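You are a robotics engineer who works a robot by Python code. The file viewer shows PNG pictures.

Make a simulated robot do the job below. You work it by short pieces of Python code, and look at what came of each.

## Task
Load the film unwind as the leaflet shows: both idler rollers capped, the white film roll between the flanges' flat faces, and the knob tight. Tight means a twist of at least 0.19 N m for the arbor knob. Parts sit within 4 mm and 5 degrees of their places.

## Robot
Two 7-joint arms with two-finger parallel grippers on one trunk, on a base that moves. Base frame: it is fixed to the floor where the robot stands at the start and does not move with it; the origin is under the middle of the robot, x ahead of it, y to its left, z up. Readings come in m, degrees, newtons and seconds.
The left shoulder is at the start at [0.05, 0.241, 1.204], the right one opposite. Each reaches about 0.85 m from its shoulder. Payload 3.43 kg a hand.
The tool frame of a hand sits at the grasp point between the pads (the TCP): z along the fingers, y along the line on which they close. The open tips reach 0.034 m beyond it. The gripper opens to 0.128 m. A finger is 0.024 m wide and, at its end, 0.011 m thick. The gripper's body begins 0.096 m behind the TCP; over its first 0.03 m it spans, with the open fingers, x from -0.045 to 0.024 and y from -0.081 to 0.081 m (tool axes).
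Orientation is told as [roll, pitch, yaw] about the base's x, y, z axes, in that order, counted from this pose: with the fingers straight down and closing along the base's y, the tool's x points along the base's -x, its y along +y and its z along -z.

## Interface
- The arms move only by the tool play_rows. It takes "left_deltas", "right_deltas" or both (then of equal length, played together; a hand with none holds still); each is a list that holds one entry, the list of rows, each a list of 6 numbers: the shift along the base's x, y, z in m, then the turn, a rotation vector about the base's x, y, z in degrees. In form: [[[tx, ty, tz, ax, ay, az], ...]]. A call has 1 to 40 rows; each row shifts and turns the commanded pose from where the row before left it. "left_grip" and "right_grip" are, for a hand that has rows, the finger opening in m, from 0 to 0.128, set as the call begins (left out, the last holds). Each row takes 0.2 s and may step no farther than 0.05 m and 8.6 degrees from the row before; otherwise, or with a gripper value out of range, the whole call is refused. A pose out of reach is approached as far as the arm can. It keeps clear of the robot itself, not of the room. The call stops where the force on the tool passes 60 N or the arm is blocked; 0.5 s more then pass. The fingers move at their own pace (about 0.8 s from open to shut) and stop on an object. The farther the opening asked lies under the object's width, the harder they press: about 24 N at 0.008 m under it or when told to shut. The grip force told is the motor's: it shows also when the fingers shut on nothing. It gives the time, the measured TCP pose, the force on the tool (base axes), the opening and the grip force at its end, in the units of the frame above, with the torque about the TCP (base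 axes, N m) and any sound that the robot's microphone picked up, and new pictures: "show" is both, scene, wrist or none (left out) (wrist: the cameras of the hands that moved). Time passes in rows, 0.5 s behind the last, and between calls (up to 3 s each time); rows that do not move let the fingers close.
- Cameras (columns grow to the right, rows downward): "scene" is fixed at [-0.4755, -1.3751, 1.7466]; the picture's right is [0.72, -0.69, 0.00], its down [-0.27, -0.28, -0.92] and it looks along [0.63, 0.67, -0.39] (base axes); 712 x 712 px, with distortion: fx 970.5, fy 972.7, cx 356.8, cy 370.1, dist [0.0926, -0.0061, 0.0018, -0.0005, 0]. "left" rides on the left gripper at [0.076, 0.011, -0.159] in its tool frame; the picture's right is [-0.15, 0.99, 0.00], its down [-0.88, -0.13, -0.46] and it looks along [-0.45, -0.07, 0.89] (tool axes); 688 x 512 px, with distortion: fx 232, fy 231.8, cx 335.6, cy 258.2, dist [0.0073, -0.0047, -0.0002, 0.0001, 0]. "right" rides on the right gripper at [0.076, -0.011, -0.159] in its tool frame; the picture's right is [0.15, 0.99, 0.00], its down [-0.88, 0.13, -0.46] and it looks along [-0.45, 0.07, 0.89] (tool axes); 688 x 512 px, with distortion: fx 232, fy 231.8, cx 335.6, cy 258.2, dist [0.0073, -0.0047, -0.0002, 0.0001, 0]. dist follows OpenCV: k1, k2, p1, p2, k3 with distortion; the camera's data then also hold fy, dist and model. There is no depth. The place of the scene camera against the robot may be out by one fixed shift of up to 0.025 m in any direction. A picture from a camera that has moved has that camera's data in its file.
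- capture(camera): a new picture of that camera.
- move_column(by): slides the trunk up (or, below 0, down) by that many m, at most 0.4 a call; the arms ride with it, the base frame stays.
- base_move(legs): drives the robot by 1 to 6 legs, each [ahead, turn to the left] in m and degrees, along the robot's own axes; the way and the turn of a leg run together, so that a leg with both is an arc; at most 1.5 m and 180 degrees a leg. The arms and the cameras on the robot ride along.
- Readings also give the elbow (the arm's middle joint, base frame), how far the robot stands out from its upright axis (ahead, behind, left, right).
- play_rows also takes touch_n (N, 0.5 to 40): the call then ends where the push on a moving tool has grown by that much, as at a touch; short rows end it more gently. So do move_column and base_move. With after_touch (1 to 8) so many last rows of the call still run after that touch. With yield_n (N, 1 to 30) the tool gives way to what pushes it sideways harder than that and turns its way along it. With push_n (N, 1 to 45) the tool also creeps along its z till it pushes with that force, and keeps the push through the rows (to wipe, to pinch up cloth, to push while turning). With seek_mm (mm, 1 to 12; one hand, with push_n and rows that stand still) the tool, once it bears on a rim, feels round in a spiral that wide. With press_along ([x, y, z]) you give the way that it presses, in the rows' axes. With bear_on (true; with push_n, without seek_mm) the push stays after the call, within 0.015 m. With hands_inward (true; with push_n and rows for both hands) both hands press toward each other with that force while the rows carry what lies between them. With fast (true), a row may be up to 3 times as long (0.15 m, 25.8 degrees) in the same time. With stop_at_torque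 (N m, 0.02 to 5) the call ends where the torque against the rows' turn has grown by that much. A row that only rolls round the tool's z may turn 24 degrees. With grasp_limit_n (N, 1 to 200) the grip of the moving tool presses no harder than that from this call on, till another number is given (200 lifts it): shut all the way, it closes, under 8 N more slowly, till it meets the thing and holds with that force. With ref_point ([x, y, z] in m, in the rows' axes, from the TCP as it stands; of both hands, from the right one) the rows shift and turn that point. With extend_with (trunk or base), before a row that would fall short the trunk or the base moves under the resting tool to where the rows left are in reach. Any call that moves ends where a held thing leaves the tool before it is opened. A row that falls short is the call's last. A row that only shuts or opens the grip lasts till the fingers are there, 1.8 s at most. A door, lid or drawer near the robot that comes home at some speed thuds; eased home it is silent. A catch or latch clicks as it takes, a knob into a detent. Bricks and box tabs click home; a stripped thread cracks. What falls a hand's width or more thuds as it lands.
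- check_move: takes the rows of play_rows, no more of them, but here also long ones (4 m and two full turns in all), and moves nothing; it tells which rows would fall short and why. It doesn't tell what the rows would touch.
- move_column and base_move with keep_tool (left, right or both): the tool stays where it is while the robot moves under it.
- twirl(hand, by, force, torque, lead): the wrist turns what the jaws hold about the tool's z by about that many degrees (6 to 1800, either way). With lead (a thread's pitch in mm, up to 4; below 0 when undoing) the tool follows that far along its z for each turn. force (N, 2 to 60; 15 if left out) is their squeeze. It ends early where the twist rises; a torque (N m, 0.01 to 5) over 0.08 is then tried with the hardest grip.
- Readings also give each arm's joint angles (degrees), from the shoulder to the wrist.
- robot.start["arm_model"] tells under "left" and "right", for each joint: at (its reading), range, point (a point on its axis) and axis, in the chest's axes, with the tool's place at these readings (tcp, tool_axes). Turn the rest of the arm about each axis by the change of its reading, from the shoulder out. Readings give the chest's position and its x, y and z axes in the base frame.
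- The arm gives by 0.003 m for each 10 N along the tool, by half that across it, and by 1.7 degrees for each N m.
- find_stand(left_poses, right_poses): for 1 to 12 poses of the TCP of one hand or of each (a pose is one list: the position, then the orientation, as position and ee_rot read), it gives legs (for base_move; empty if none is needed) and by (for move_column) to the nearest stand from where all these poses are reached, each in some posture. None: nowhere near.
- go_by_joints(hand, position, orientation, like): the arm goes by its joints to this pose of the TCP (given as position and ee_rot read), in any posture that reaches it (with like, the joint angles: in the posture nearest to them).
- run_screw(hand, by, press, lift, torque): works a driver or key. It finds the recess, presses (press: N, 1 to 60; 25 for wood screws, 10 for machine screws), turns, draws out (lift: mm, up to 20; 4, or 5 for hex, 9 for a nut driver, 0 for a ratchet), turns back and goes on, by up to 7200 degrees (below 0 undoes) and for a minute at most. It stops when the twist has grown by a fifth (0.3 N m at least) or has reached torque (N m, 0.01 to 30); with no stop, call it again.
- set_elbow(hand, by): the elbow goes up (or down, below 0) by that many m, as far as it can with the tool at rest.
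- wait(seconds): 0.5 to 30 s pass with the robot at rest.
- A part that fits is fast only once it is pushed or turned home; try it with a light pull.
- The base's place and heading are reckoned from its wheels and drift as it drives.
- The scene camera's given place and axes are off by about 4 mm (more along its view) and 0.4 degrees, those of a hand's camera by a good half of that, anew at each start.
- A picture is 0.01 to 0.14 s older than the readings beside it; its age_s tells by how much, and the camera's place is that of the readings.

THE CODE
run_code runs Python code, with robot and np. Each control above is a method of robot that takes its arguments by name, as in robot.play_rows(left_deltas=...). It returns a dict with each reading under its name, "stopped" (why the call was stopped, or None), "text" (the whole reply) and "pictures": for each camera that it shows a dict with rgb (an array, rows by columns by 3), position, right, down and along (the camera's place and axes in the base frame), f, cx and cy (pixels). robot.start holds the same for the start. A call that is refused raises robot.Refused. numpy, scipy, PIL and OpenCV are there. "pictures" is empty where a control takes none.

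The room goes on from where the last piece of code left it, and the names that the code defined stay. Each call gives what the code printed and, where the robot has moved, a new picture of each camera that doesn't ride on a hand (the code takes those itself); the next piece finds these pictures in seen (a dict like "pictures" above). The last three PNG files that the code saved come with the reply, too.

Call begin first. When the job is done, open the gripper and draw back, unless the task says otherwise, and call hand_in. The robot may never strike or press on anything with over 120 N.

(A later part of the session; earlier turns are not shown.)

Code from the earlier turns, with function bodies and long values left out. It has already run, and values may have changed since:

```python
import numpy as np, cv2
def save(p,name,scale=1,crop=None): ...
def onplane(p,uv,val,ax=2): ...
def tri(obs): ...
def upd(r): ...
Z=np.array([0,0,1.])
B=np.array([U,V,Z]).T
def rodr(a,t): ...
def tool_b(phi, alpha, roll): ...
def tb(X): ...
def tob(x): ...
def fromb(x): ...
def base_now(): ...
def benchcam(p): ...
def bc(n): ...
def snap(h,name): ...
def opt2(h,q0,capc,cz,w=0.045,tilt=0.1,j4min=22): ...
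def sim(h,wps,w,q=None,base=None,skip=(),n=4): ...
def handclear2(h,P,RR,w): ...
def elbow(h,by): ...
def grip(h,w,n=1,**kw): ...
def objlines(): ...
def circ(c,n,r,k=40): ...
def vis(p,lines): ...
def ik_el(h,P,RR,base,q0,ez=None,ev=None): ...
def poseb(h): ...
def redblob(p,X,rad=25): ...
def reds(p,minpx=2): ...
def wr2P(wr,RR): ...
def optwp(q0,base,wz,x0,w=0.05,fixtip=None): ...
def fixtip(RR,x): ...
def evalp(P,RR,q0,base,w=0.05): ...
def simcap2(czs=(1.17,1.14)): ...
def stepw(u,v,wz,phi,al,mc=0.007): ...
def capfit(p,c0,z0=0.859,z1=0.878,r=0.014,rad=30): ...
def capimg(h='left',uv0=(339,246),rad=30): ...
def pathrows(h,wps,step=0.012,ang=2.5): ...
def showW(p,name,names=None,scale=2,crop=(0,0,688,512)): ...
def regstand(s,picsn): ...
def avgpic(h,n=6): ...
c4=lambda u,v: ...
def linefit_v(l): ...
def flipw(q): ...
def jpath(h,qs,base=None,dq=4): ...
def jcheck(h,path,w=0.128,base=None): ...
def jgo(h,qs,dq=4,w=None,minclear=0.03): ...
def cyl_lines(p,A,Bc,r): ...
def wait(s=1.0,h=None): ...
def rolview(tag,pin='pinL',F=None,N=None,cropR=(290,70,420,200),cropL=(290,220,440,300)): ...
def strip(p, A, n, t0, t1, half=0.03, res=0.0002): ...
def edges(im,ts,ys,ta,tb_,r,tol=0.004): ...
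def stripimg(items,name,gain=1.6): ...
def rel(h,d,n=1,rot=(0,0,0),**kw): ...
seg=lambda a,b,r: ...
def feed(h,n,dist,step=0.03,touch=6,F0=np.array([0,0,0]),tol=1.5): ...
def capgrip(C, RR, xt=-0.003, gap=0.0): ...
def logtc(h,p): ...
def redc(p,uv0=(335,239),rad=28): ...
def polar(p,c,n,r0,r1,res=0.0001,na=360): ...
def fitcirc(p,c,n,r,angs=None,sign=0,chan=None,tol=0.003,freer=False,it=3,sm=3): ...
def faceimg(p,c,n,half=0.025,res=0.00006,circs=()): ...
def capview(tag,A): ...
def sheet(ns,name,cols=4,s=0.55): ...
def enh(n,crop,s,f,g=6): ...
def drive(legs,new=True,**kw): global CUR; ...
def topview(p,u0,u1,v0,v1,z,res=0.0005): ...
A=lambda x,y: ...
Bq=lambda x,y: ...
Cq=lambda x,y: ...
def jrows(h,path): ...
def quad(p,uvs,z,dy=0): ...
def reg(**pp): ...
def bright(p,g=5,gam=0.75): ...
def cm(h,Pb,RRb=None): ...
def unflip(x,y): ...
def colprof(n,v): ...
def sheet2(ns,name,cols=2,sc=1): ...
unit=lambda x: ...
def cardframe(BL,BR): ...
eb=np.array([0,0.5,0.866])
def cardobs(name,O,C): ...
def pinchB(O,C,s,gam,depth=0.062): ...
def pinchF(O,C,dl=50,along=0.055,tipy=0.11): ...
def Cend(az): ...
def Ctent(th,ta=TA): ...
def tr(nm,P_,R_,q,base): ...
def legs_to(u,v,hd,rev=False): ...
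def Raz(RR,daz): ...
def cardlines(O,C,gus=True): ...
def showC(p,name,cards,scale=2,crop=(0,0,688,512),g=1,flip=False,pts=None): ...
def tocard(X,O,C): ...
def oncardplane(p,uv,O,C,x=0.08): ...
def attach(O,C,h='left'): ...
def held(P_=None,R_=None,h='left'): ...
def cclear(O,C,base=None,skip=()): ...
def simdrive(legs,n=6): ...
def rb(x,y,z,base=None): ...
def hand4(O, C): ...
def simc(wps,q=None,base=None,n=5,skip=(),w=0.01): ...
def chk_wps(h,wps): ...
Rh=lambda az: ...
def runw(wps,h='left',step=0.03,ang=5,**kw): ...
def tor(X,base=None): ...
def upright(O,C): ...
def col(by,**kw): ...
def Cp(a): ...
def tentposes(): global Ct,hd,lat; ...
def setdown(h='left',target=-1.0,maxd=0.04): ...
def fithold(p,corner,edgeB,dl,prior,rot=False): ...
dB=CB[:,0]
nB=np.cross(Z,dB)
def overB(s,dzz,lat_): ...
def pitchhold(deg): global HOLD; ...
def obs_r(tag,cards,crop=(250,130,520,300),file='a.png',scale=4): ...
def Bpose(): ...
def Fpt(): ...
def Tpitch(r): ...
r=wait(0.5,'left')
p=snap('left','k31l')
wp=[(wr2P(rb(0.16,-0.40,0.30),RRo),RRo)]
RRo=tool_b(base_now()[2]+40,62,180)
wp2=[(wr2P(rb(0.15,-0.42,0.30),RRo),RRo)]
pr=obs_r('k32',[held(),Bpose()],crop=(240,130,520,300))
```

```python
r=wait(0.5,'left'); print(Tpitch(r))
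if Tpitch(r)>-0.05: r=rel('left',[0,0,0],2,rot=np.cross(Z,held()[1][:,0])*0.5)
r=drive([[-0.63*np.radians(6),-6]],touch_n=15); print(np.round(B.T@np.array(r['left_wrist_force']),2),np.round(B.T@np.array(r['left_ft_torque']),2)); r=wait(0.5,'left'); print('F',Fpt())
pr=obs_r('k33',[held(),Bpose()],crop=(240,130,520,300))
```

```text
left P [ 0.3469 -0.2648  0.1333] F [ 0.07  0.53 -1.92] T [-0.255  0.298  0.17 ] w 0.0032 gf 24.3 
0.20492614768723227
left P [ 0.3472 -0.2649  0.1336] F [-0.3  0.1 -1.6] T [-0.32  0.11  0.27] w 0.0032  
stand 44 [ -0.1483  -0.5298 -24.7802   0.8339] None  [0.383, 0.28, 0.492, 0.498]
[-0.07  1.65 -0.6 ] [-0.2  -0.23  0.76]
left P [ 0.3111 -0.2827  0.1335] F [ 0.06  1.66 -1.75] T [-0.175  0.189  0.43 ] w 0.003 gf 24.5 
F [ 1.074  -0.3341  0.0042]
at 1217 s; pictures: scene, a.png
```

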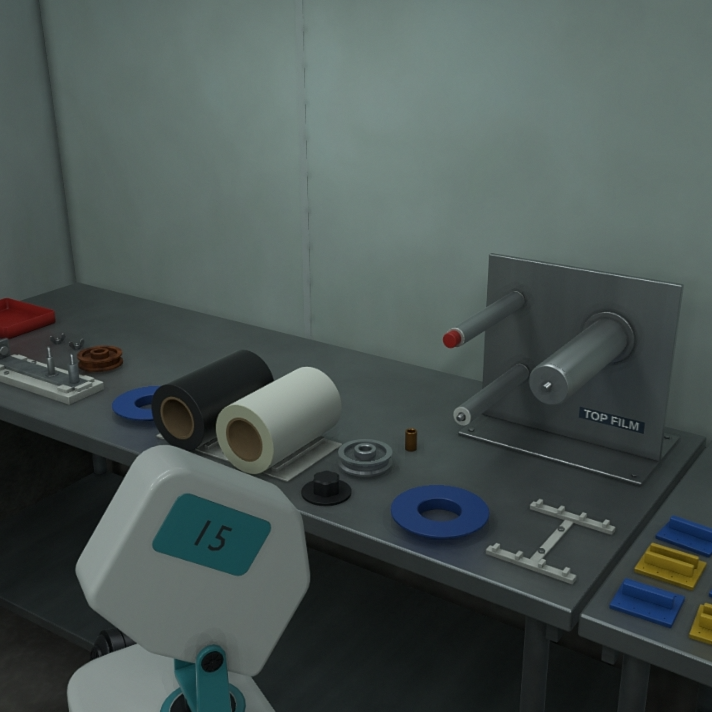

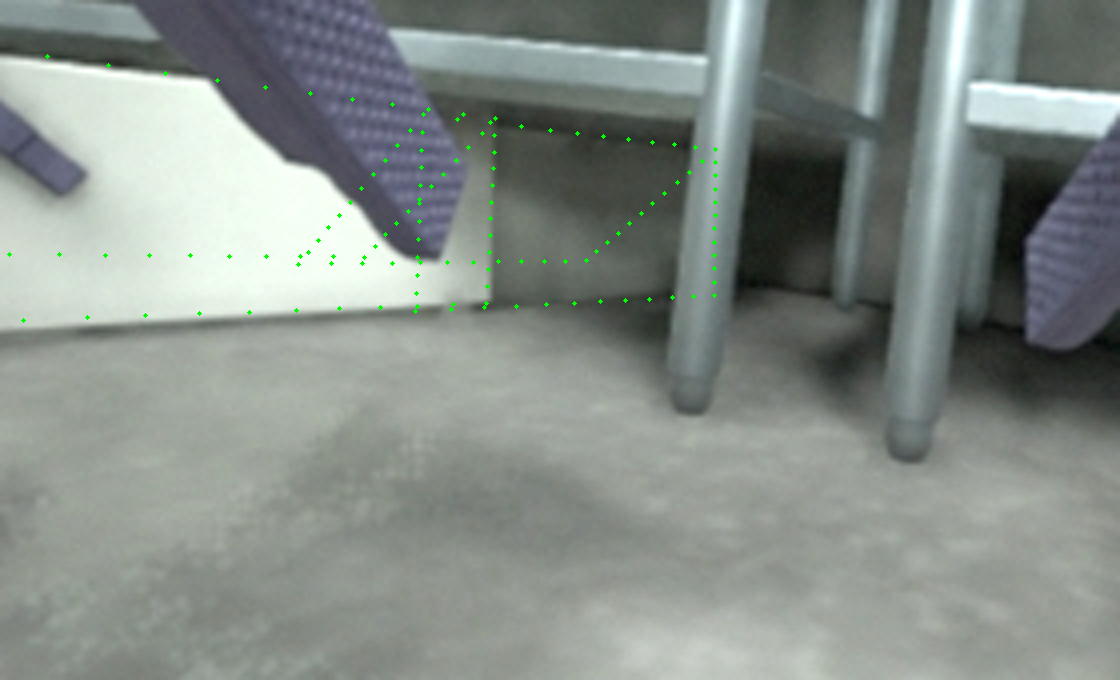

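```python
RRo=tool_b(base_now()[2]+40,62,180); wp2=[(wr2P(rb(0.235,-0.48,0.325),RRo),RRo)]; chk_wps('right',wp2)
runw(wp2,h='right'); pr=obs_r('k34',[held(),Bpose()],crop=(240,130,520,300))
save(np.ascontiguousarray(bright(pr,4,0.8)[170:260,290:440][::-1,::-1]),'b.png',8)
```

```text
every row is in reach
   [ 17.  42. -81.  38.  29.  50.  24.] elb [-0.2185 -0.9757  0.6018] [('floor', 0.188, 'tip'), ('leg', 0.366, 'tip')]
at 1218 s; pictures: scene, a.png, b.png
```

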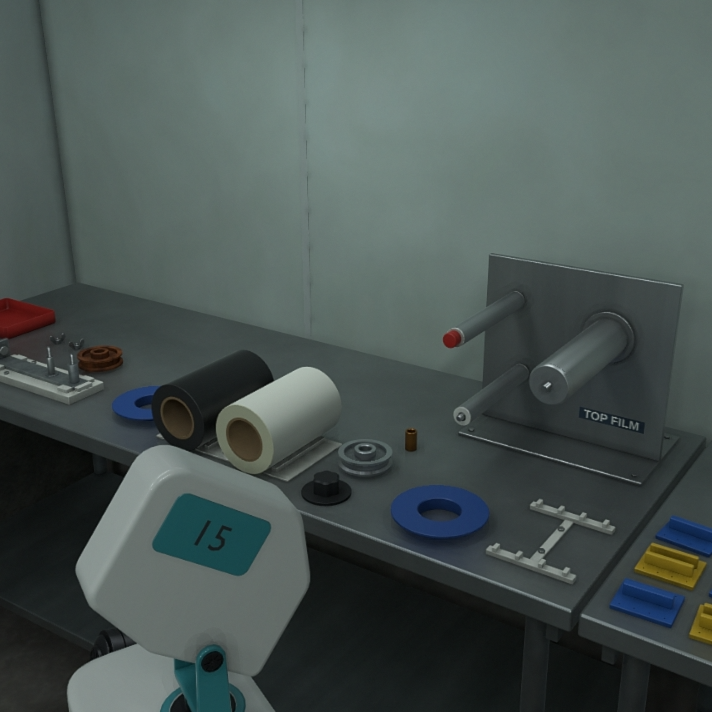

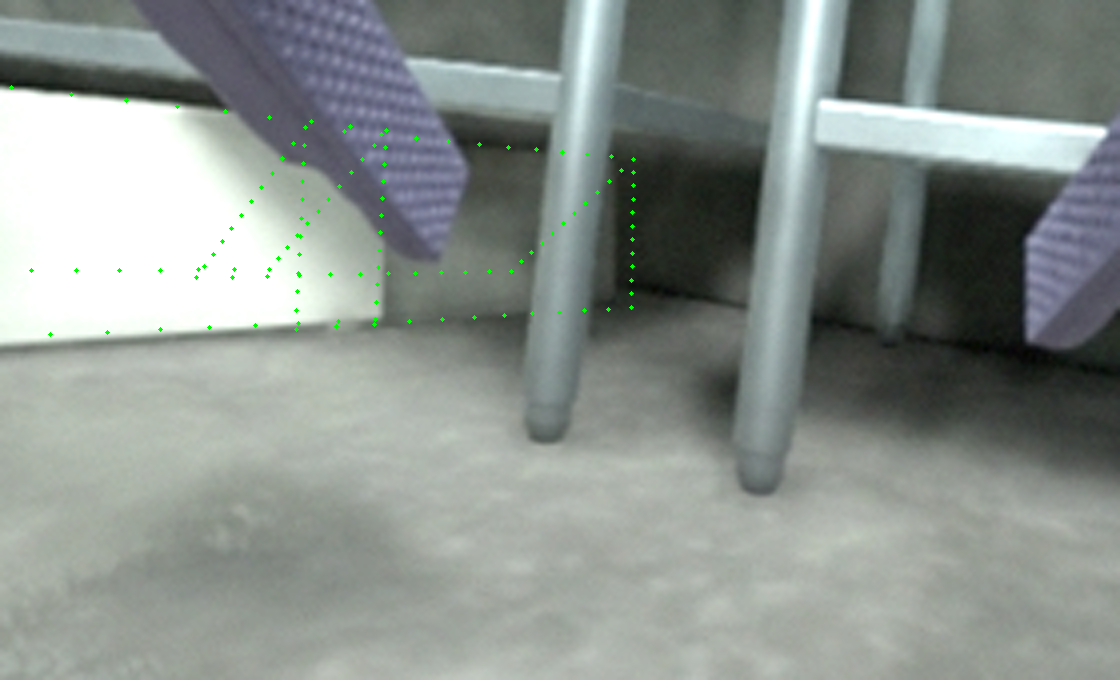

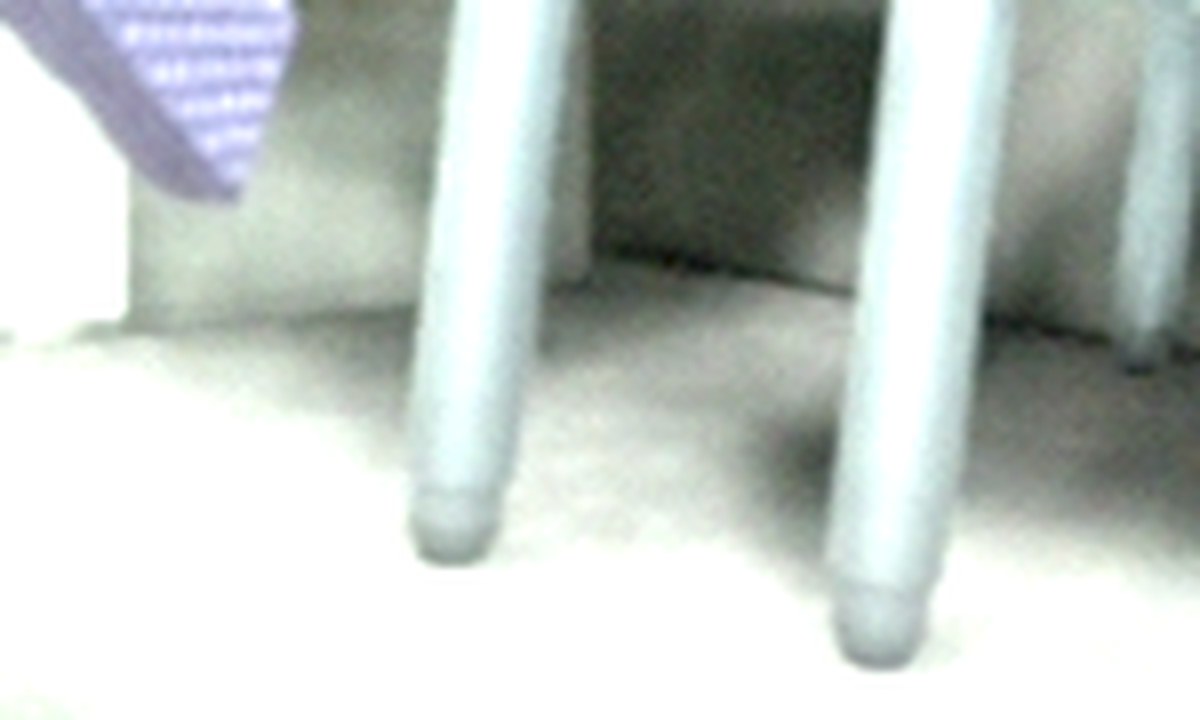

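```python
r=rel('left',[0,0,0],2,rot=np.cross(Z,held()[1][:,0])*0.6)
r=drive([[-0.70*np.radians(7),-7]],touch_n=15); print(np.round(B.T@np.array(r['left_wrist_force']),2),np.round(B.T@np.array(r['left_ft_torque']),2)); r=wait(0.5,'left'); print('F',Fpt())
pr=obs_r('k35',[held(),Bpose()],crop=(240,130,520,300))
save(np.ascontiguousarray(bright(pr,3,0.8)[170:260,290:440][::-1,::-1]),'b.png',8)
```

```text
left P [ 0.3125 -0.2835  0.133 ] F [-0.2  0.7 -1.9] T [-0.37  0.13  0.32] w 0.003  
stand 45 [ -0.2217  -0.4906 -31.8106   0.8339] None  [0.469, 0.28, 0.489, 0.539]
[-0.52  1.43 -1.2 ] [ 0.24 -0.24  0.53]
left P [ 0.2634 -0.3025  0.1339] F [ 0.11  0.89 -1.78] T [0.123 0.25  0.21 ] w 0.003 gf 24.3 
F [ 1.015  -0.4424  0.0042]
at 1222 s; pictures: scene, a.png, b.png
```

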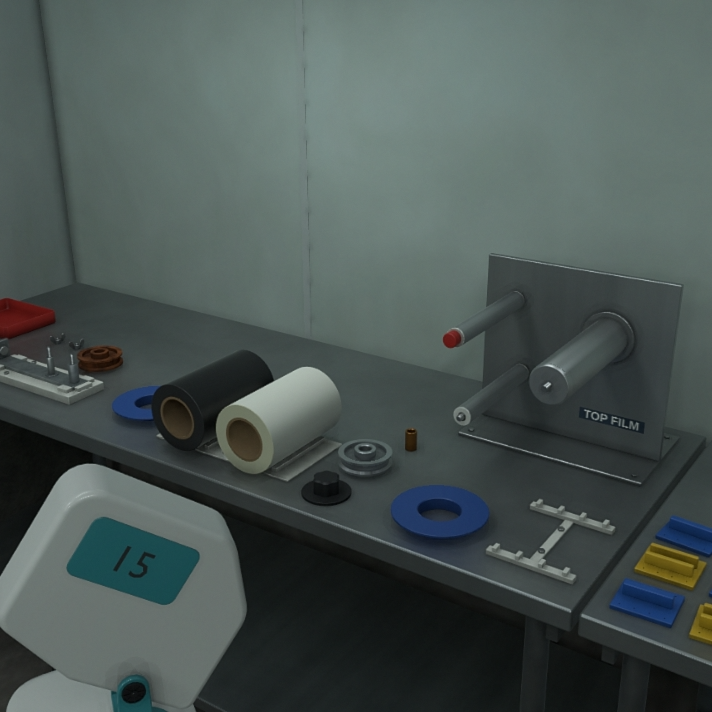

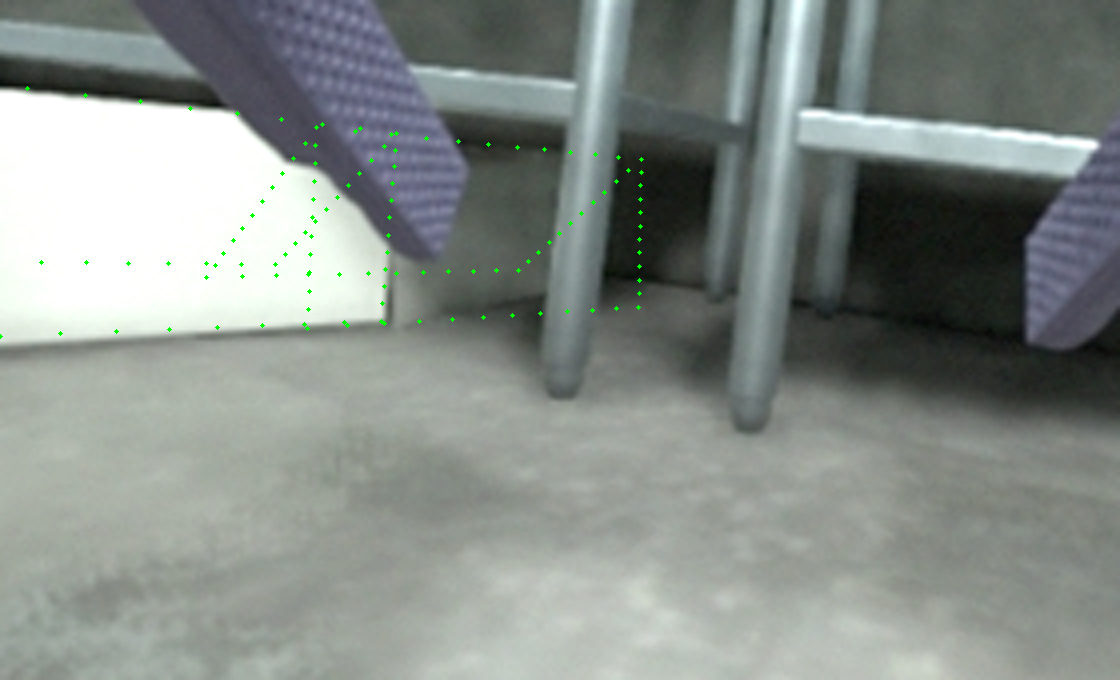

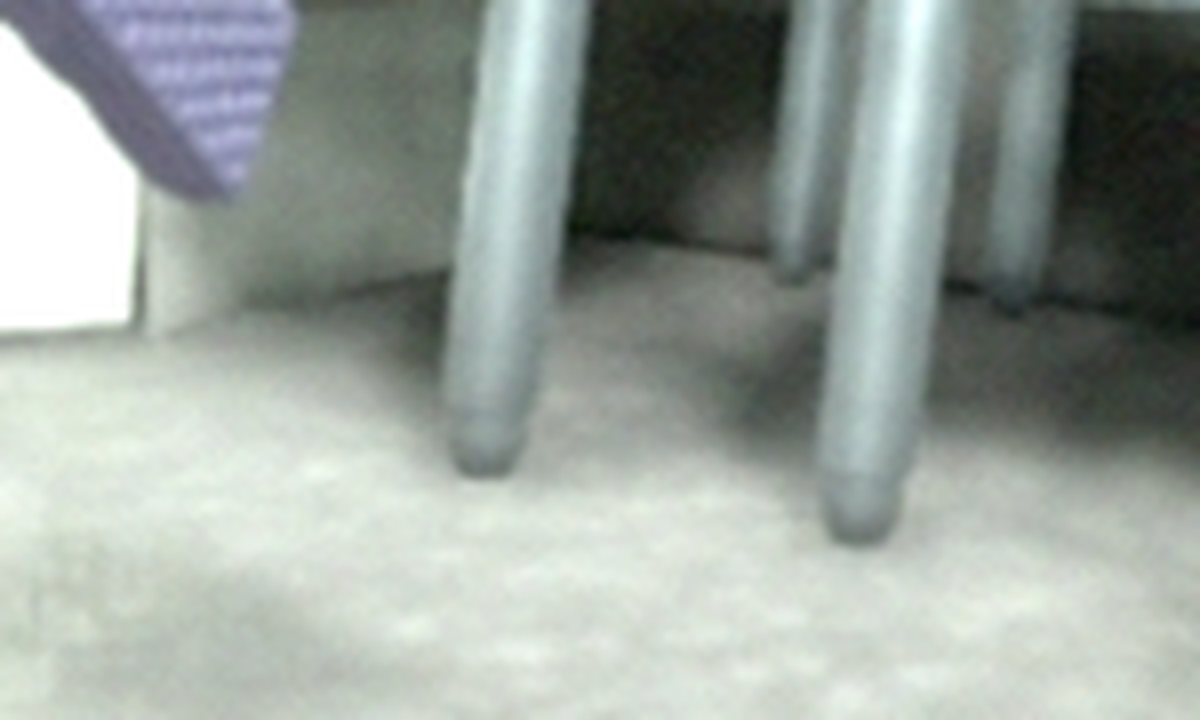

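```python
def px(x,y,crop=(240,130,520,300),s=4): return (crop[2]-(x+0.5)/s-0.5,crop[3]-(y+0.5)/s-0.5)
p5=bc('k35'); p4=bc('k34')
a=onplane(p5,px(394,331),0.0); b_=onplane(p5,px(545,296),0.0); print('k35',a,b_,np.degrees(np.arctan2(*(b_-a)[[1,0]])))
a4=onplane(p4,px(390,326),0.0); b4=onplane(p4,px(616,302),0.0); print('k34',a4,b4,np.degrees(np.arctan2(*(b4-a4)[[1,0]])))
print('leg',onplane(p5,px(563,397),0.0),onplane(p4,px(547,440),0.0))
O_,C_=held(); print('A far flap corner',O_+C_@[0.42,0.19,0],'A far board corner',O_+C_@(np.array([0.42,0,0])+0.3*eb),np.degrees(np.arctan2(C_[1,0],C_[0,0])))
RRo=tool_b(base_now()[2]+52,62,180); wp2=[(wr2P(rb(0.15,-0.40,0.30),RRo),RRo)]; chk_wps('right',wp2)
runw(wp2,h='right'); pr=obs_r('k36',[held()],crop=(200,130,480,300))
```

```text
k35 [ 0.5795 -0.5206  0.    ] [ 0.8774 -0.5475  0.    ] -5.159759081264342
k34 [ 0.6745 -0.449   0.    ] [ 1.009  -0.5374  0.    ] -14.801789805230731
leg [ 0.4723 -0.7467  0.    ] [ 0.477 -0.749  0.   ]
A far flap corner [ 0.5888 -0.4993  0.0055] A far board corner [ 0.7173 -0.2702  0.0168] -29.234793242495638
every row is in reach
   [  5.  42. -79.  54.  27.  45.   6.] elb [-0.3861 -0.9007  0.5928] [('floor', 0.165, 'tip'), ('leg', 0.51, 'tip')]
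at 1224 s; pictures: scene, a.png
```

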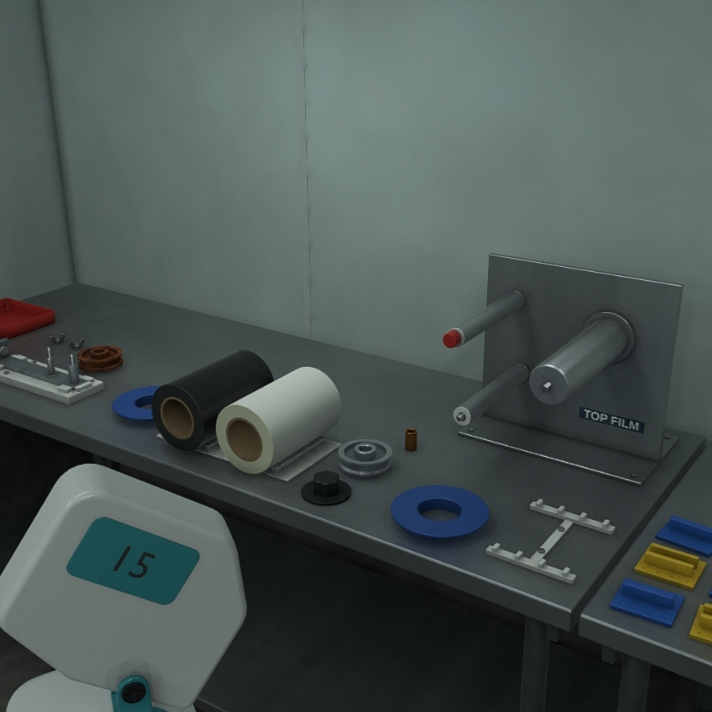

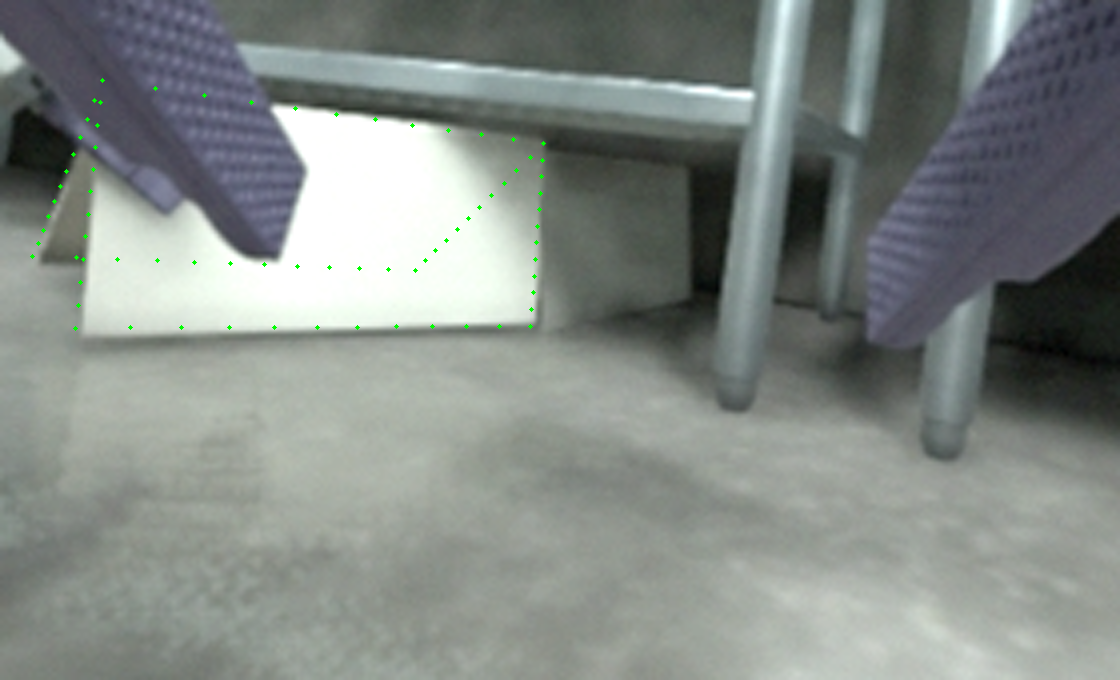

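```python
p6=bc('k36'); cr=(200,130,480,300)
print(onplane(p6,px(541,335,cr),0.0),onplane(p6,px(691,301,cr),0.0),tri([(p6,px(541,335,cr)),(p5,px(394,331))]))
r=rel('left',[0,0,0.012],3,rot=-np.cross(Z,held()[1][:,0])*1.2); r=wait(0.5,'left')
r=drive([[-0.22,0]],touch_n=6); r=wait(0.5,'left'); pr=obs_r('k37',[held()],crop=cr); print(held()[0],cclear(*held()))
```

```text
[ 0.5898 -0.5125  0.    ] [ 0.9975 -0.5501  0.    ] (array([ 0.5979, -0.5091, -0.0034]), [array([-0. , -0.4]), array([0. , 0.4])])
left P [ 0.2644 -0.3002  0.1431] F [-0.9 -0.1 -2.7] T [0.03 0.5  0.02] w 0.003  
left P [ 0.2641 -0.3006  0.1433] F [-0.11  0.15 -2.61] T [0.066 0.517 0.01 ] w 0.003 gf 23.8 
stand 46 [ -0.4068  -0.3736 -32.1298   0.8339] None  [0.359, 0.28, 0.49, 0.499]
left P [ 0.08   -0.1875  0.144 ] F [ 0.08 -0.15 -2.81] T [0.054 0.51  0.   ] w 0.003 gf 23.9 
[ 0.0515 -0.1614  0.2122] [('floor', 0.024), ('shelf', 0.053), ('body', 0.191)]
at 1230 s; pictures: scene, a.png
```

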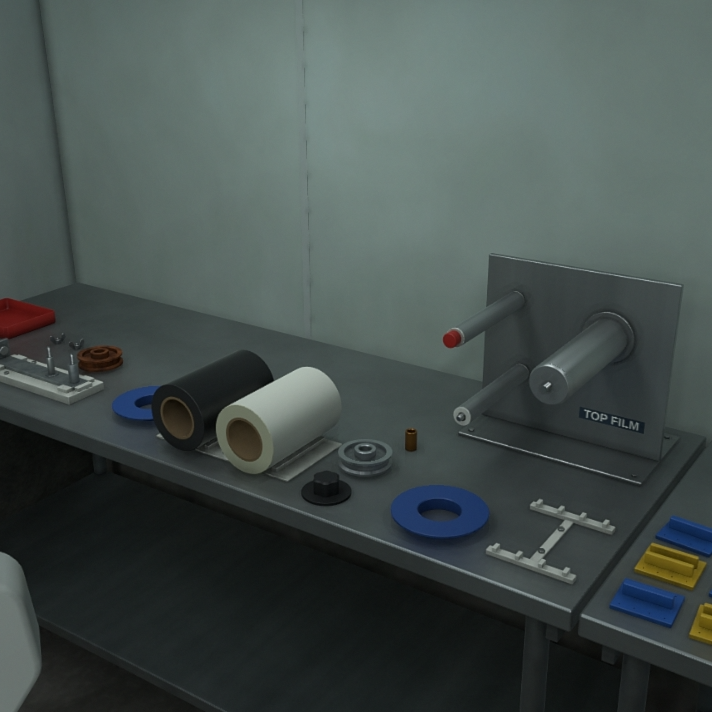

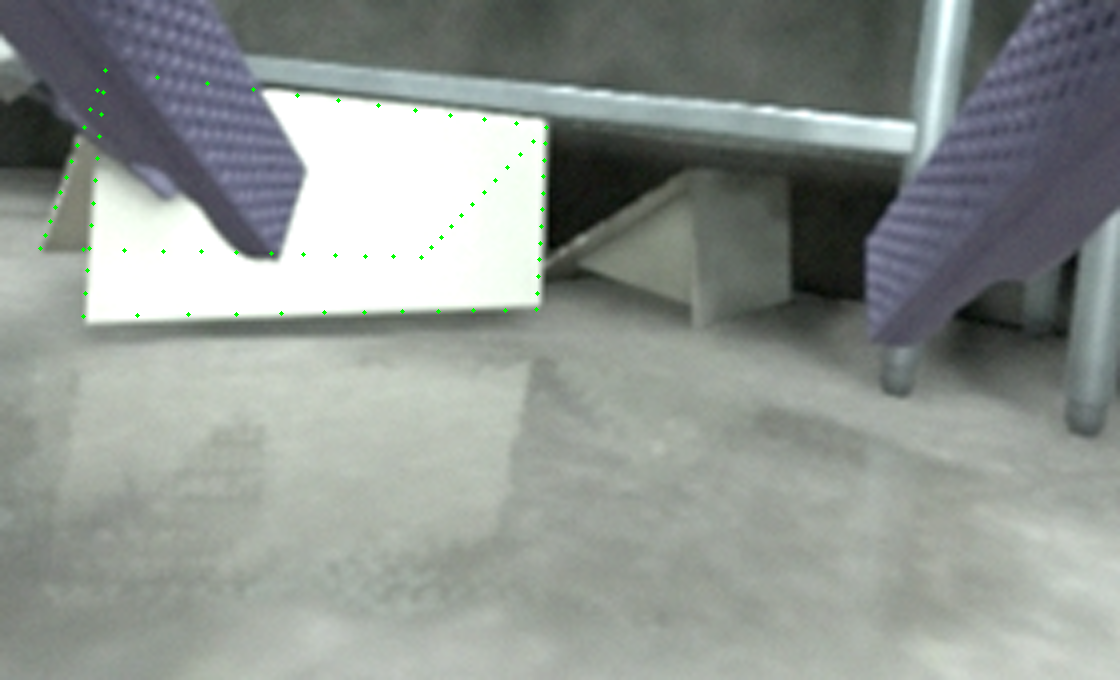

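```python
pitchhold(-1.4); HOLD=attach(held()[0]+[0,0,-0.004],held()[1])
CB=Ctent(-5.3); dB=CB[:,0]; nB=np.cross(Z,dB); OB=np.array([0.595,-0.511,0.192])+nB*0.029; cardobs('film',OB,CB)
r=drive([[-0.06,0]]); print(cclear(*held()))
runw([hand4(rb(0.23,0.435,0.22),Ctent(base_now()[2]))]); col(0.21); tentposes()
wps=[hand4(rb(x,y,z),Cp(a)) for a,x,y,z in ((22,0.23,0.46,0.48),(45,0.22,0.46,0.53),(68,0.2,0.45,0.53),(85,0.17,0.42,0.52))]
simc(wps); runw(wps)
lg=legs_to(-0.30,-0.645,-28); print(lg); simdrive(lg,3)
```

```text
stand 47 [ -0.4564  -0.3432 -32.1043   0.8341] None  [0.359, 0.28, 0.49, 0.499]
[('floor', 0.017), ('shelf', 0.093), ('filmB', 0.179)]
   [-22.  31. -15.  51.   2.  26.  38.] elb [-0.2745  0.0093  0.5776] [('floor', 0.124, 'tip'), ('shelf', 0.444, 'tip')]
col [ -0.4567  -0.3434 -32.1043   1.0415]  
[-0.014 -0.091  0.407] card ('shelf', 0.029) arm ('floor', 0.34) e 0.0 [-27.  57. -32.  80.  17.  -3.  53.] elb [-0.21  0.08  0.88]
[-0.048 -0.07   0.458] card ('floor', 0.1) arm ('floor', 0.379) e 0.0 [ -8.  77. -56.  96.  57. -24.  36.] elb [-0.13  0.09  0.95]
[-0.092 -0.053  0.471] card ('floor', 0.07) arm ('table', 0.405) e 0.0 [  0.  73. -57.  93.  74. -53.  24.] elb [-0.12  0.08  0.94]
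[-0.147 -0.055  0.477] card ('floor', 0.07) arm ('table', 0.405) e 0.0 [  5.  66. -60.  90.  77. -71.  26.] elb [-0.12  0.06  0.9 ]
   [-28.  56. -30.  80.  15.  -3.  53.] elb [-0.2116  0.0854  0.8745] [('floor', 0.37, 'tip'), ('shelf', 0.469, 'tip')]
   [  5.  78. -72.  96.  55. -22.  41.] elb [-0.1149  0.0813  0.9604] [('floor', 0.423, 'tip'), ('table', 0.434, 'wrist')]
   [ 12.  74. -72.  92.  78. -50.  24.] elb [-0.1054  0.0681  0.9442] [('table', 0.399, 'wrist'), ('floor', 0.434, 'tip')]
   [ 15.  68. -73.  90.  80. -67.  27.] elb [-0.1028  0.0503  0.9132] [('table', 0.415, 'wrist'), ('floor', 0.442, 'tip')]
[[0, -30.67424360860332], [0.3402123265544834, 0], [0, 34.77856775875807]]
[ -0.46  -0.34 -42.33] [('floor', 0.084), ('body', 0.14)] L table 0.38 R cut 0.25
[ -0.46  -0.34 -52.55] [('floor', 0.084), ('body', 0.14)] L table 0.35 R cut 0.19
[ -0.46  -0.34 -62.78] [('floor', 0.084), ('body', 0.14)] L table 0.32 R cut 0.14
[ -0.4   -0.44 -62.78] [('floor', 0.084), ('body', 0.14)] L table 0.26 R cut 0.19
[ -0.35  -0.54 -62.78] [('floor', 0.084), ('body', 0.14)] L table 0.21 R cut 0.24
[ -0.3   -0.64 -62.78] [('floor', 0.084), ('body', 0.14)] L table 0.16 R cut 0.29
[ -0.3   -0.64 -51.19] [('floor', 0.084), ('body', 0.14)] L table 0.2 R cut 0.35
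[ -0.3   -0.64 -39.59] [('floor', 0.084), ('body', 0.14)] L table 0.25 R floor 0.37
[ -0.3   -0.64 -28.  ] [('floor', 0.084), ('body', 0.14)] L table 0.29 R floor 0.37
at 1243 s; pictures: scene
```

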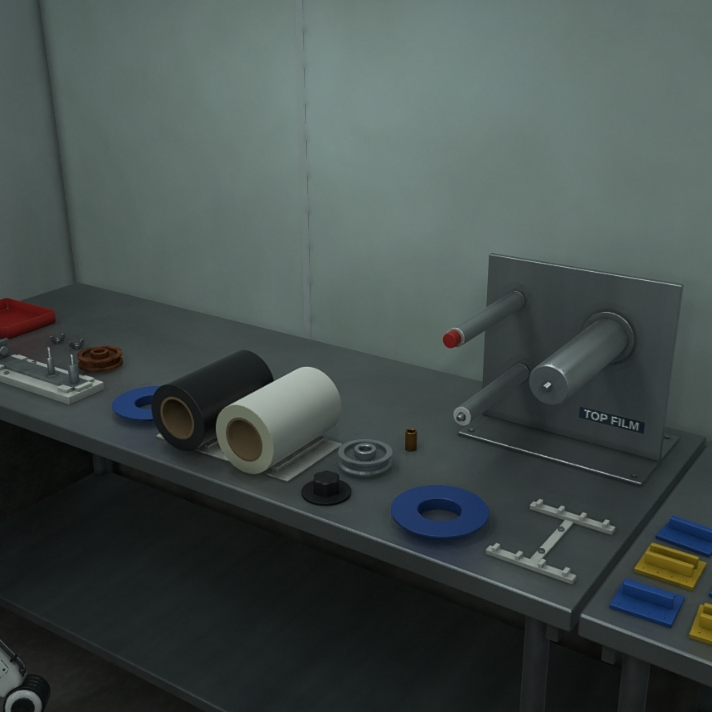

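```python
r=drive(lg)
def Cq(a,th): C_=Ctent(th); return rodr(np.cross(Z,C_[:,0]),np.radians(a))@C_
h0=base_now()[2]
wps=[hand4(rb(x,y,z),Cq(a,th)) for a,th,x,y,z in ((68,h0+6,0.15,0.44,0.53),(45,h0+12,0.12,0.45,0.53),(22,h0+18,0.10,0.44,0.52),(0,-5.3,0.09,0.42,0.55))]
simc(wps); chk_wps('left',wps); runw(wps)
p=snap('left','k38'); showC(p,'a.png',[(OB,CB)],scale=2,g=2,flip=True,pts=[[0.48,-0.752,0],[1.06,-0.74,0]])
```

```text
stand 48 [ -0.2989  -0.649  -28.2426   1.0442] None  [0.359, 0.28, 0.581, 0.498]
[-0.005 -0.325  0.471] card ('floor', 0.07) arm ('table', 0.29) e 0.0 [  6.  78. -74.  99.  74. -41.  35.] elb [ 0.01 -0.2   0.96]
[-0.001 -0.314  0.458] card ('floor', 0.071) arm ('table', 0.333) e 0.0 [-25.  80. -57. 103.   7. -17.  97.] elb [-0.02 -0.18  0.98]
[ 0.006 -0.321  0.447] card ('shelf', 0.099) arm ('white', 0.393) e 0.0 [-57.  56. -20.  97. -56. -22. 134.] elb [-0.14 -0.17  0.93]
[ 0.015 -0.336  0.486] card ('shelf', 0.073) arm ('floor', 0.417) e 0.0 [-59.  44. -19.  95. -91. -41. 156.] elb [-0.2  -0.19  0.91]
every row is in reach
   [  6.  78. -73.  99.  74. -42.  35.] elb [ 0.0133 -0.204   0.96  ] [('table', 0.317, 'wrist'), ('knob', 0.351, 'wrist')]
   [-20.  80. -62. 103.   5. -17. 100.] elb [-0.0115 -0.1865  0.9745] [('white', 0.374, 'elbow'), ('table', 0.38, 'elbow')]
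   [-48.  64. -36.  98. -58. -30. 145.] elb [-0.0968 -0.1729  0.9345] [('floor', 0.41, 'tip'), ('table', 0.454, 'elbow')]
   [-52.  53. -34.  95. -82. -51. 156.] elb [-0.1543 -0.1795  0.9118] [('floor', 0.453, 'tip'), ('shelf', 0.464, 'tip')]
at 1256 s; pictures: scene, a.png
```

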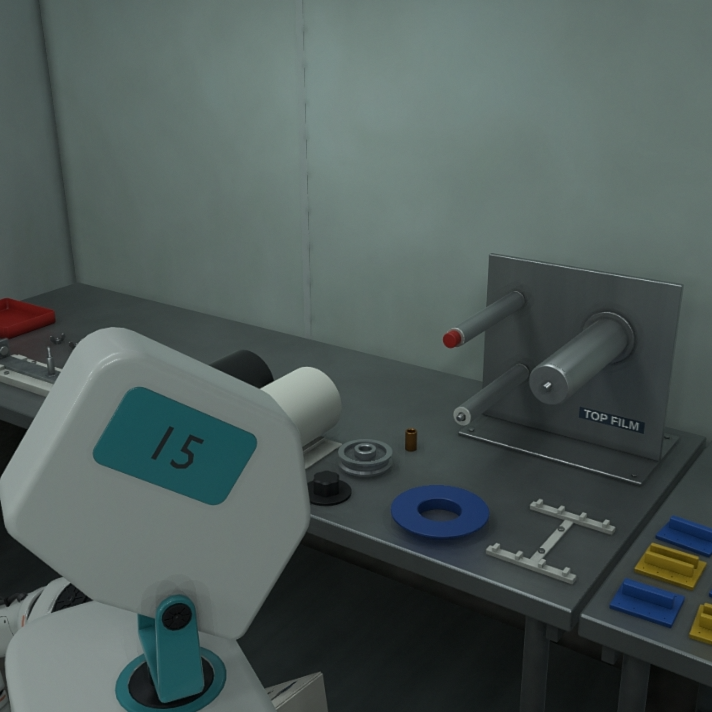

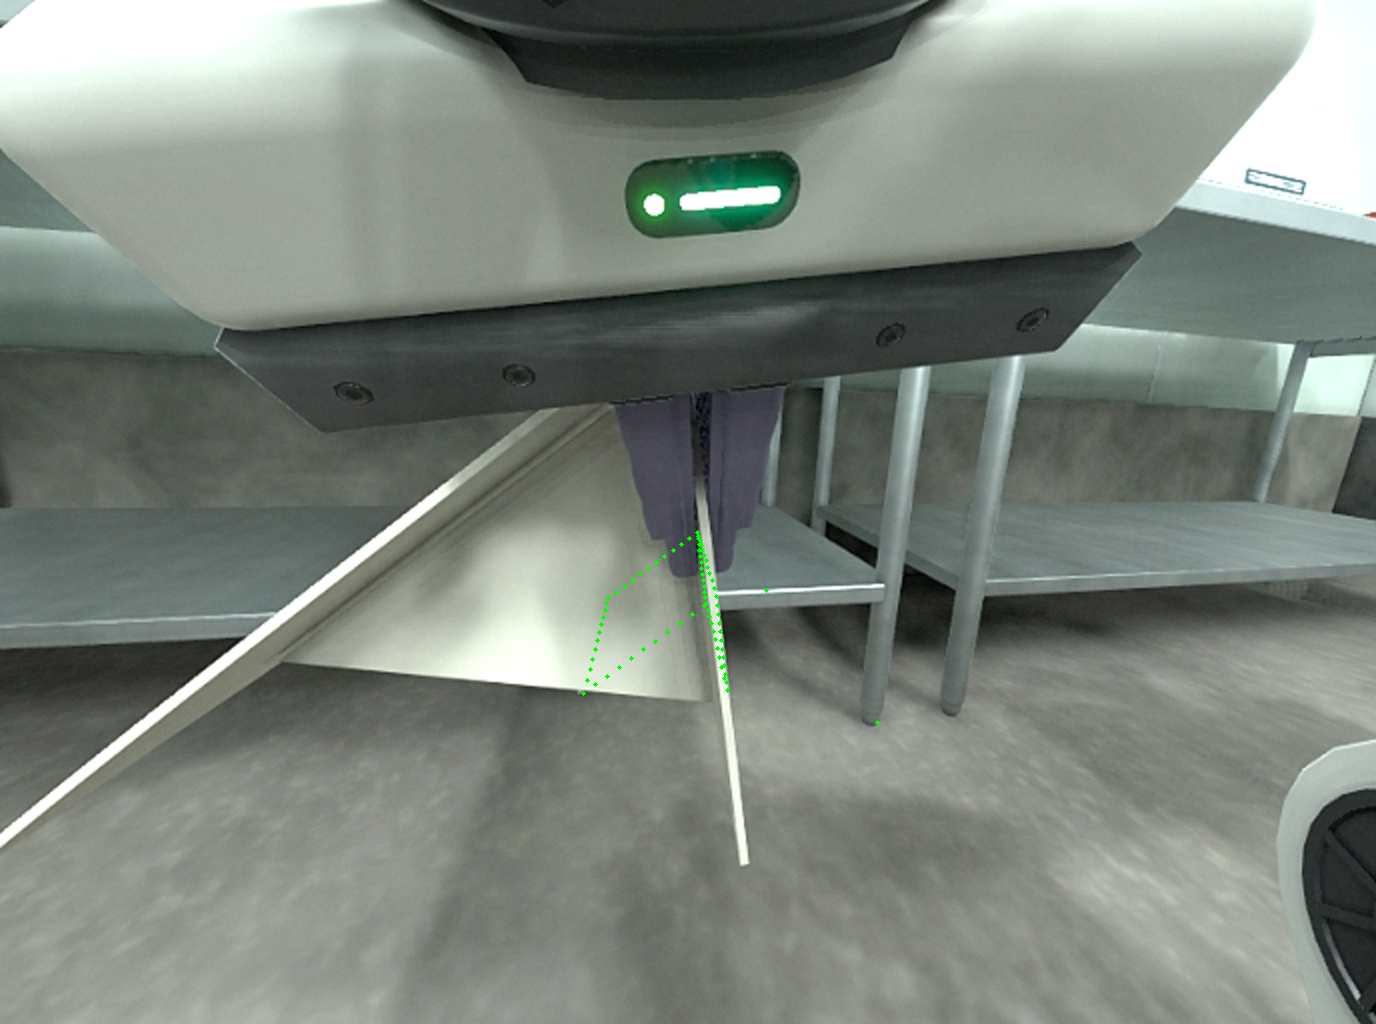

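```python
runw([hand4(rb(x,y,z),Cq(a,th)) for a,th,x,y,z in ((22,h0+18,0.10,0.44,0.52),(45,h0+12,0.12,0.45,0.53),(68,h0+6,0.15,0.44,0.53))])
r=drive([[-0.19,0]]); tentposes(); h0=base_now()[2]
wps=[hand4(rb(x,y,z),Cp(a)) for a,x,y,z in ((68,0.2,0.45,0.53),(45,0.22,0.46,0.53),(22,0.23,0.46,0.48),(0,0.21,0.435,0.44))]+[hand4(rb(0.10,0.42,0.435),Ctent(-5.3))]
simc(wps); runw(wps)
```

```text
[-49.  64. -35.  98. -58. -30. 145.] elb [-0.1017 -0.172   0.9349] [('floor', 0.411, 'tip'), ('table', 0.459, 'elbow')]
   [-24.  80. -59. 103.   3. -18. 101.] elb [-0.0144 -0.1849  0.9753] [('white', 0.377, 'elbow'), ('table', 0.383, 'elbow')]
   [  6.  78. -73.  98.  75. -41.  34.] elb [ 0.013  -0.2034  0.961 ] [('table', 0.317, 'wrist'), ('knob', 0.351, 'wrist')]
stand 49 [ -0.4674  -0.5573 -28.4945   1.044 ] None  [0.359, 0.28, 0.599, 0.498]
[-0.122 -0.245  0.471] card ('floor', 0.069) arm ('table', 0.433) e 0.0 [ 11.  74. -71.  93.  77. -49.  25.] elb [-0.15 -0.12  0.95]
[-0.076 -0.258  0.458] card ('floor', 0.071) arm ('floor', 0.422) e 0.0 [  3.  78. -70.  95.  56. -22.  40.] elb [-0.16 -0.11  0.96]
[-0.042 -0.277  0.407] card ('floor', 0.106) arm ('floor', 0.369) e 0.0 [-26.  57. -33.  79.  16.  -3.  53.] elb [-0.24 -0.12  0.88]
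[-0.048 -0.303  0.376] card ('shelf', 0.06) arm ('floor', 0.343) e 0.0 [-27.  32. -15.  56.   7.  26.  34.] elb [-0.32 -0.18  0.8 ]
[-0.143 -0.25   0.371] card ('shelf', 0.083) arm ('floor', 0.338) e 0.0 [-40.  13.   5.  61.  14.  27.  22.] elb [-0.43 -0.22  0.8 ]
   [ 11.  74. -71.  93.  76. -49.  26.] elb [-0.1442 -0.1225  0.9444] [('table', 0.432, 'wrist'), ('floor', 0.434, 'tip')]
   [  3.  78. -70.  96.  56. -23.  39.] elb [-0.1539 -0.1111  0.9589] [('floor', 0.422, 'tip'), ('table', 0.463, 'wrist')]
   [-26.  57. -33.  79.   5.  -3.  65.] elb [-0.2411 -0.114   0.8771] [('floor', 0.368, 'tip'), ('shelf', 0.494, 'tip')]
   [-28.  28.  -7.  56.  -8.  26.  42.] elb [-0.3338 -0.1886  0.7911] [('floor', 0.343, 'tip'), ('shelf', 0.487, 'tip')]
   [-39.  10.  12.  60.   0.  27.  30.] elb [-0.4363 -0.233   0.7953] [('floor', 0.338, 'tip'), ('shelf', 0.58, 'tip')]
at 1271 s; pictures: scene
```

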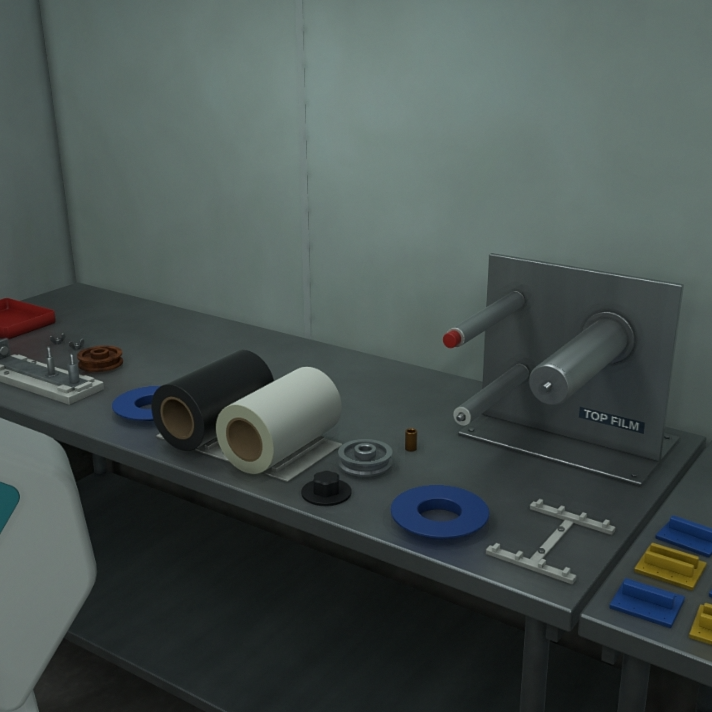

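```python
col(-0.212); runw([hand4(rb(0.08,0.41,0.214),CB)]); print(held()[0])
r=drive([[0.30,0]],touch_n=4); O_,C_=held(); print('far end',(O_+C_[:,0]*0.42-OB)@np.array([dB,nB,Z]).T)
pr=obs_r('k39',[held(),(OB,CB)],crop=(200,130,500,300)); p=snap('left','k39l'); showC(p,'b.png',[(OB,CB)],scale=4,crop=(170,180,420,330),g=2,flip=True,pts=[[0.48,-0.752,0],[1.06,-0.74,0]])
```

```text
col [ -0.4654  -0.5572 -28.4945   0.8294]  
   [-40.   9.  11.  57.   2.  30.  28.] elb [-0.4404 -0.2382  0.5816] [('floor', 0.117, 'tip'), ('cut', 0.577, 'elbow')]
[-0.2    -0.2358  0.214 ]
stand 50 [ -0.2024  -0.6987 -28.6795   0.8305] None  [0.359, 0.28, 0.462, 0.5]
far end [-0.1195  0.0499  0.0237]
at 1281 s; pictures: scene, a.png, b.png
```

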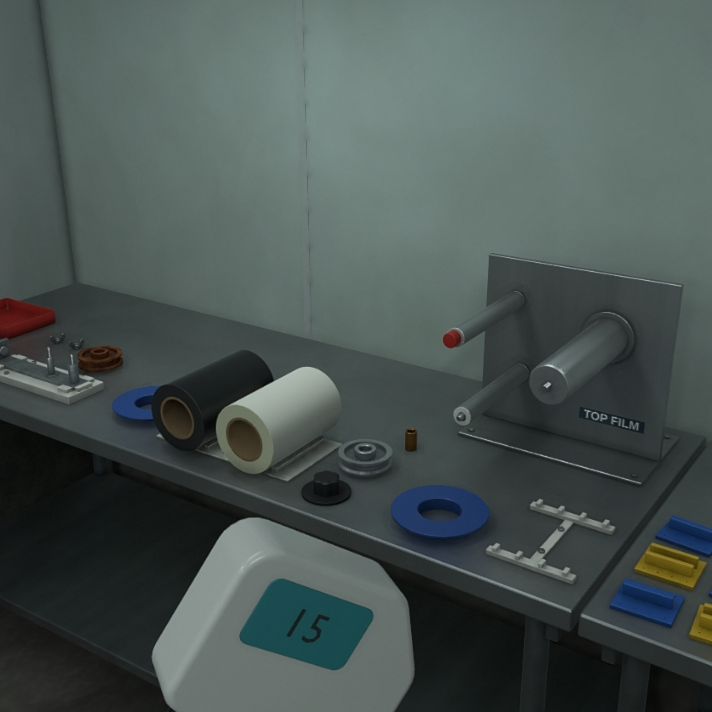

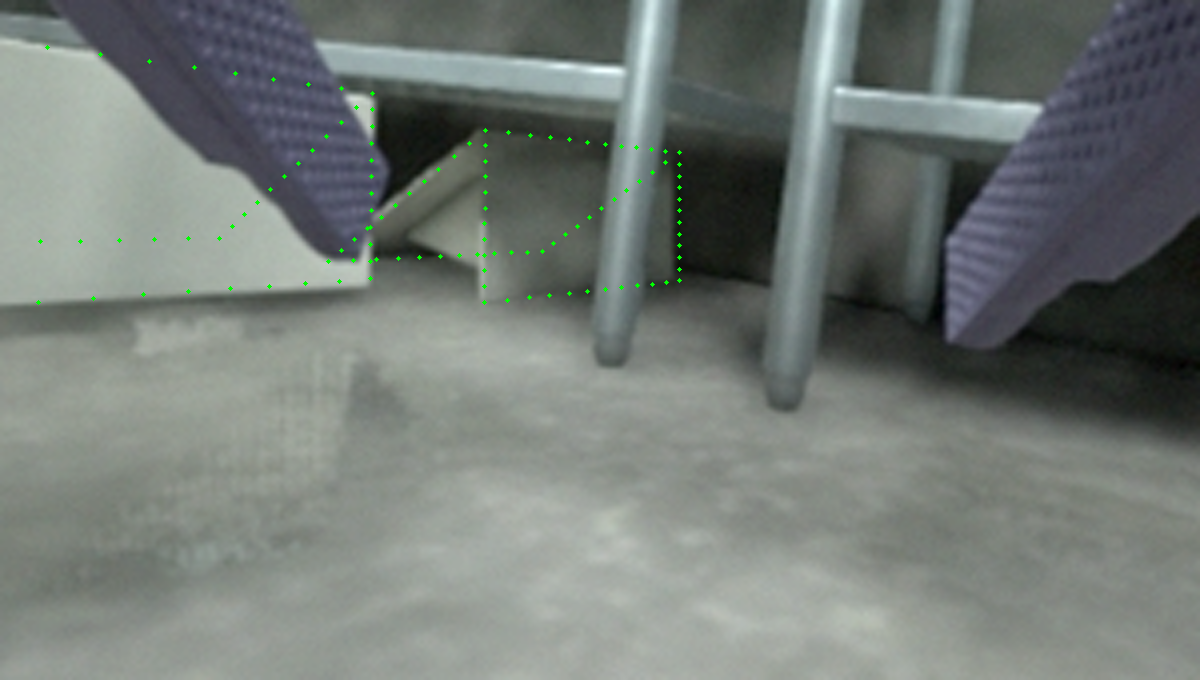

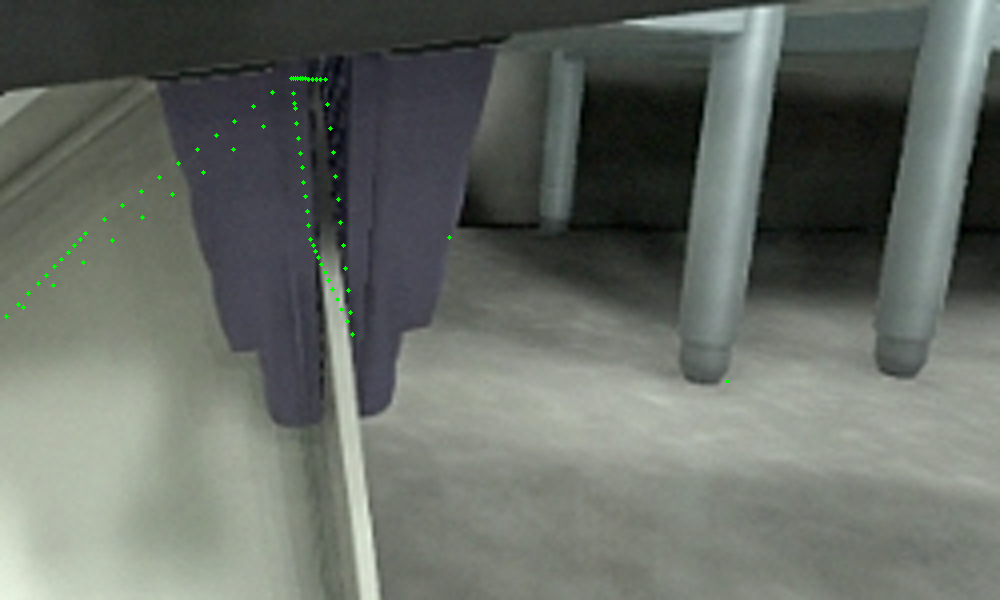

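```python
pitchhold(0.7); OB=OB+[-0.003,0.004,0]
r=drive([[0.105,0]],touch_n=4)
runw([hand4(overB(-0.015,0.021,-0.008),CB)],step=0.01,ang=1); r=wait(0.5,'left'); print(tor(held()[0]))
r=rel('left',dB*0.09,20,touch_n=2.5); r=wait(0.5,'left'); O_,C_=held(); print('far end',(O_+C_[:,0]*0.42-OB)@np.array([dB,nB,Z]).T,tor(O_))
pr=obs_r('k40',[held(),(OB,CB)],crop=(200,130,500,300))
```

```text
stand 51 [ -0.1094  -0.75   -28.5055   0.831 ] None  [0.359, 0.28, 0.462, 0.5]
   [-38.   7.  12.  57.   2.  30.  26.] elb [-0.0854 -0.4435  0.5772] [('floor', 0.116, 'tip'), ('shelf', 0.254, 'tip')]
left P [ 0.1977 -0.459   0.1469] F [-0.16 -0.39 -2.69] T [-0.178  0.476  0.   ] w 0.003 gf 24.0 
[0.0925 0.397  0.2108]
left P [ 0.2882 -0.468   0.1485] F [ 1.1 -0.  -2.1] T [-0.13  0.5   0.02] w 0.003  
left P [ 0.2881 -0.4678  0.1485] F [-0.09  0.08 -2.71] T [-0.14   0.509 -0.01 ] w 0.003 gf 23.7 
far end [ 0.076  -0.0061  0.0224] [0.176  0.4325 0.2124]
at 1290 s; pictures: scene, a.png
```

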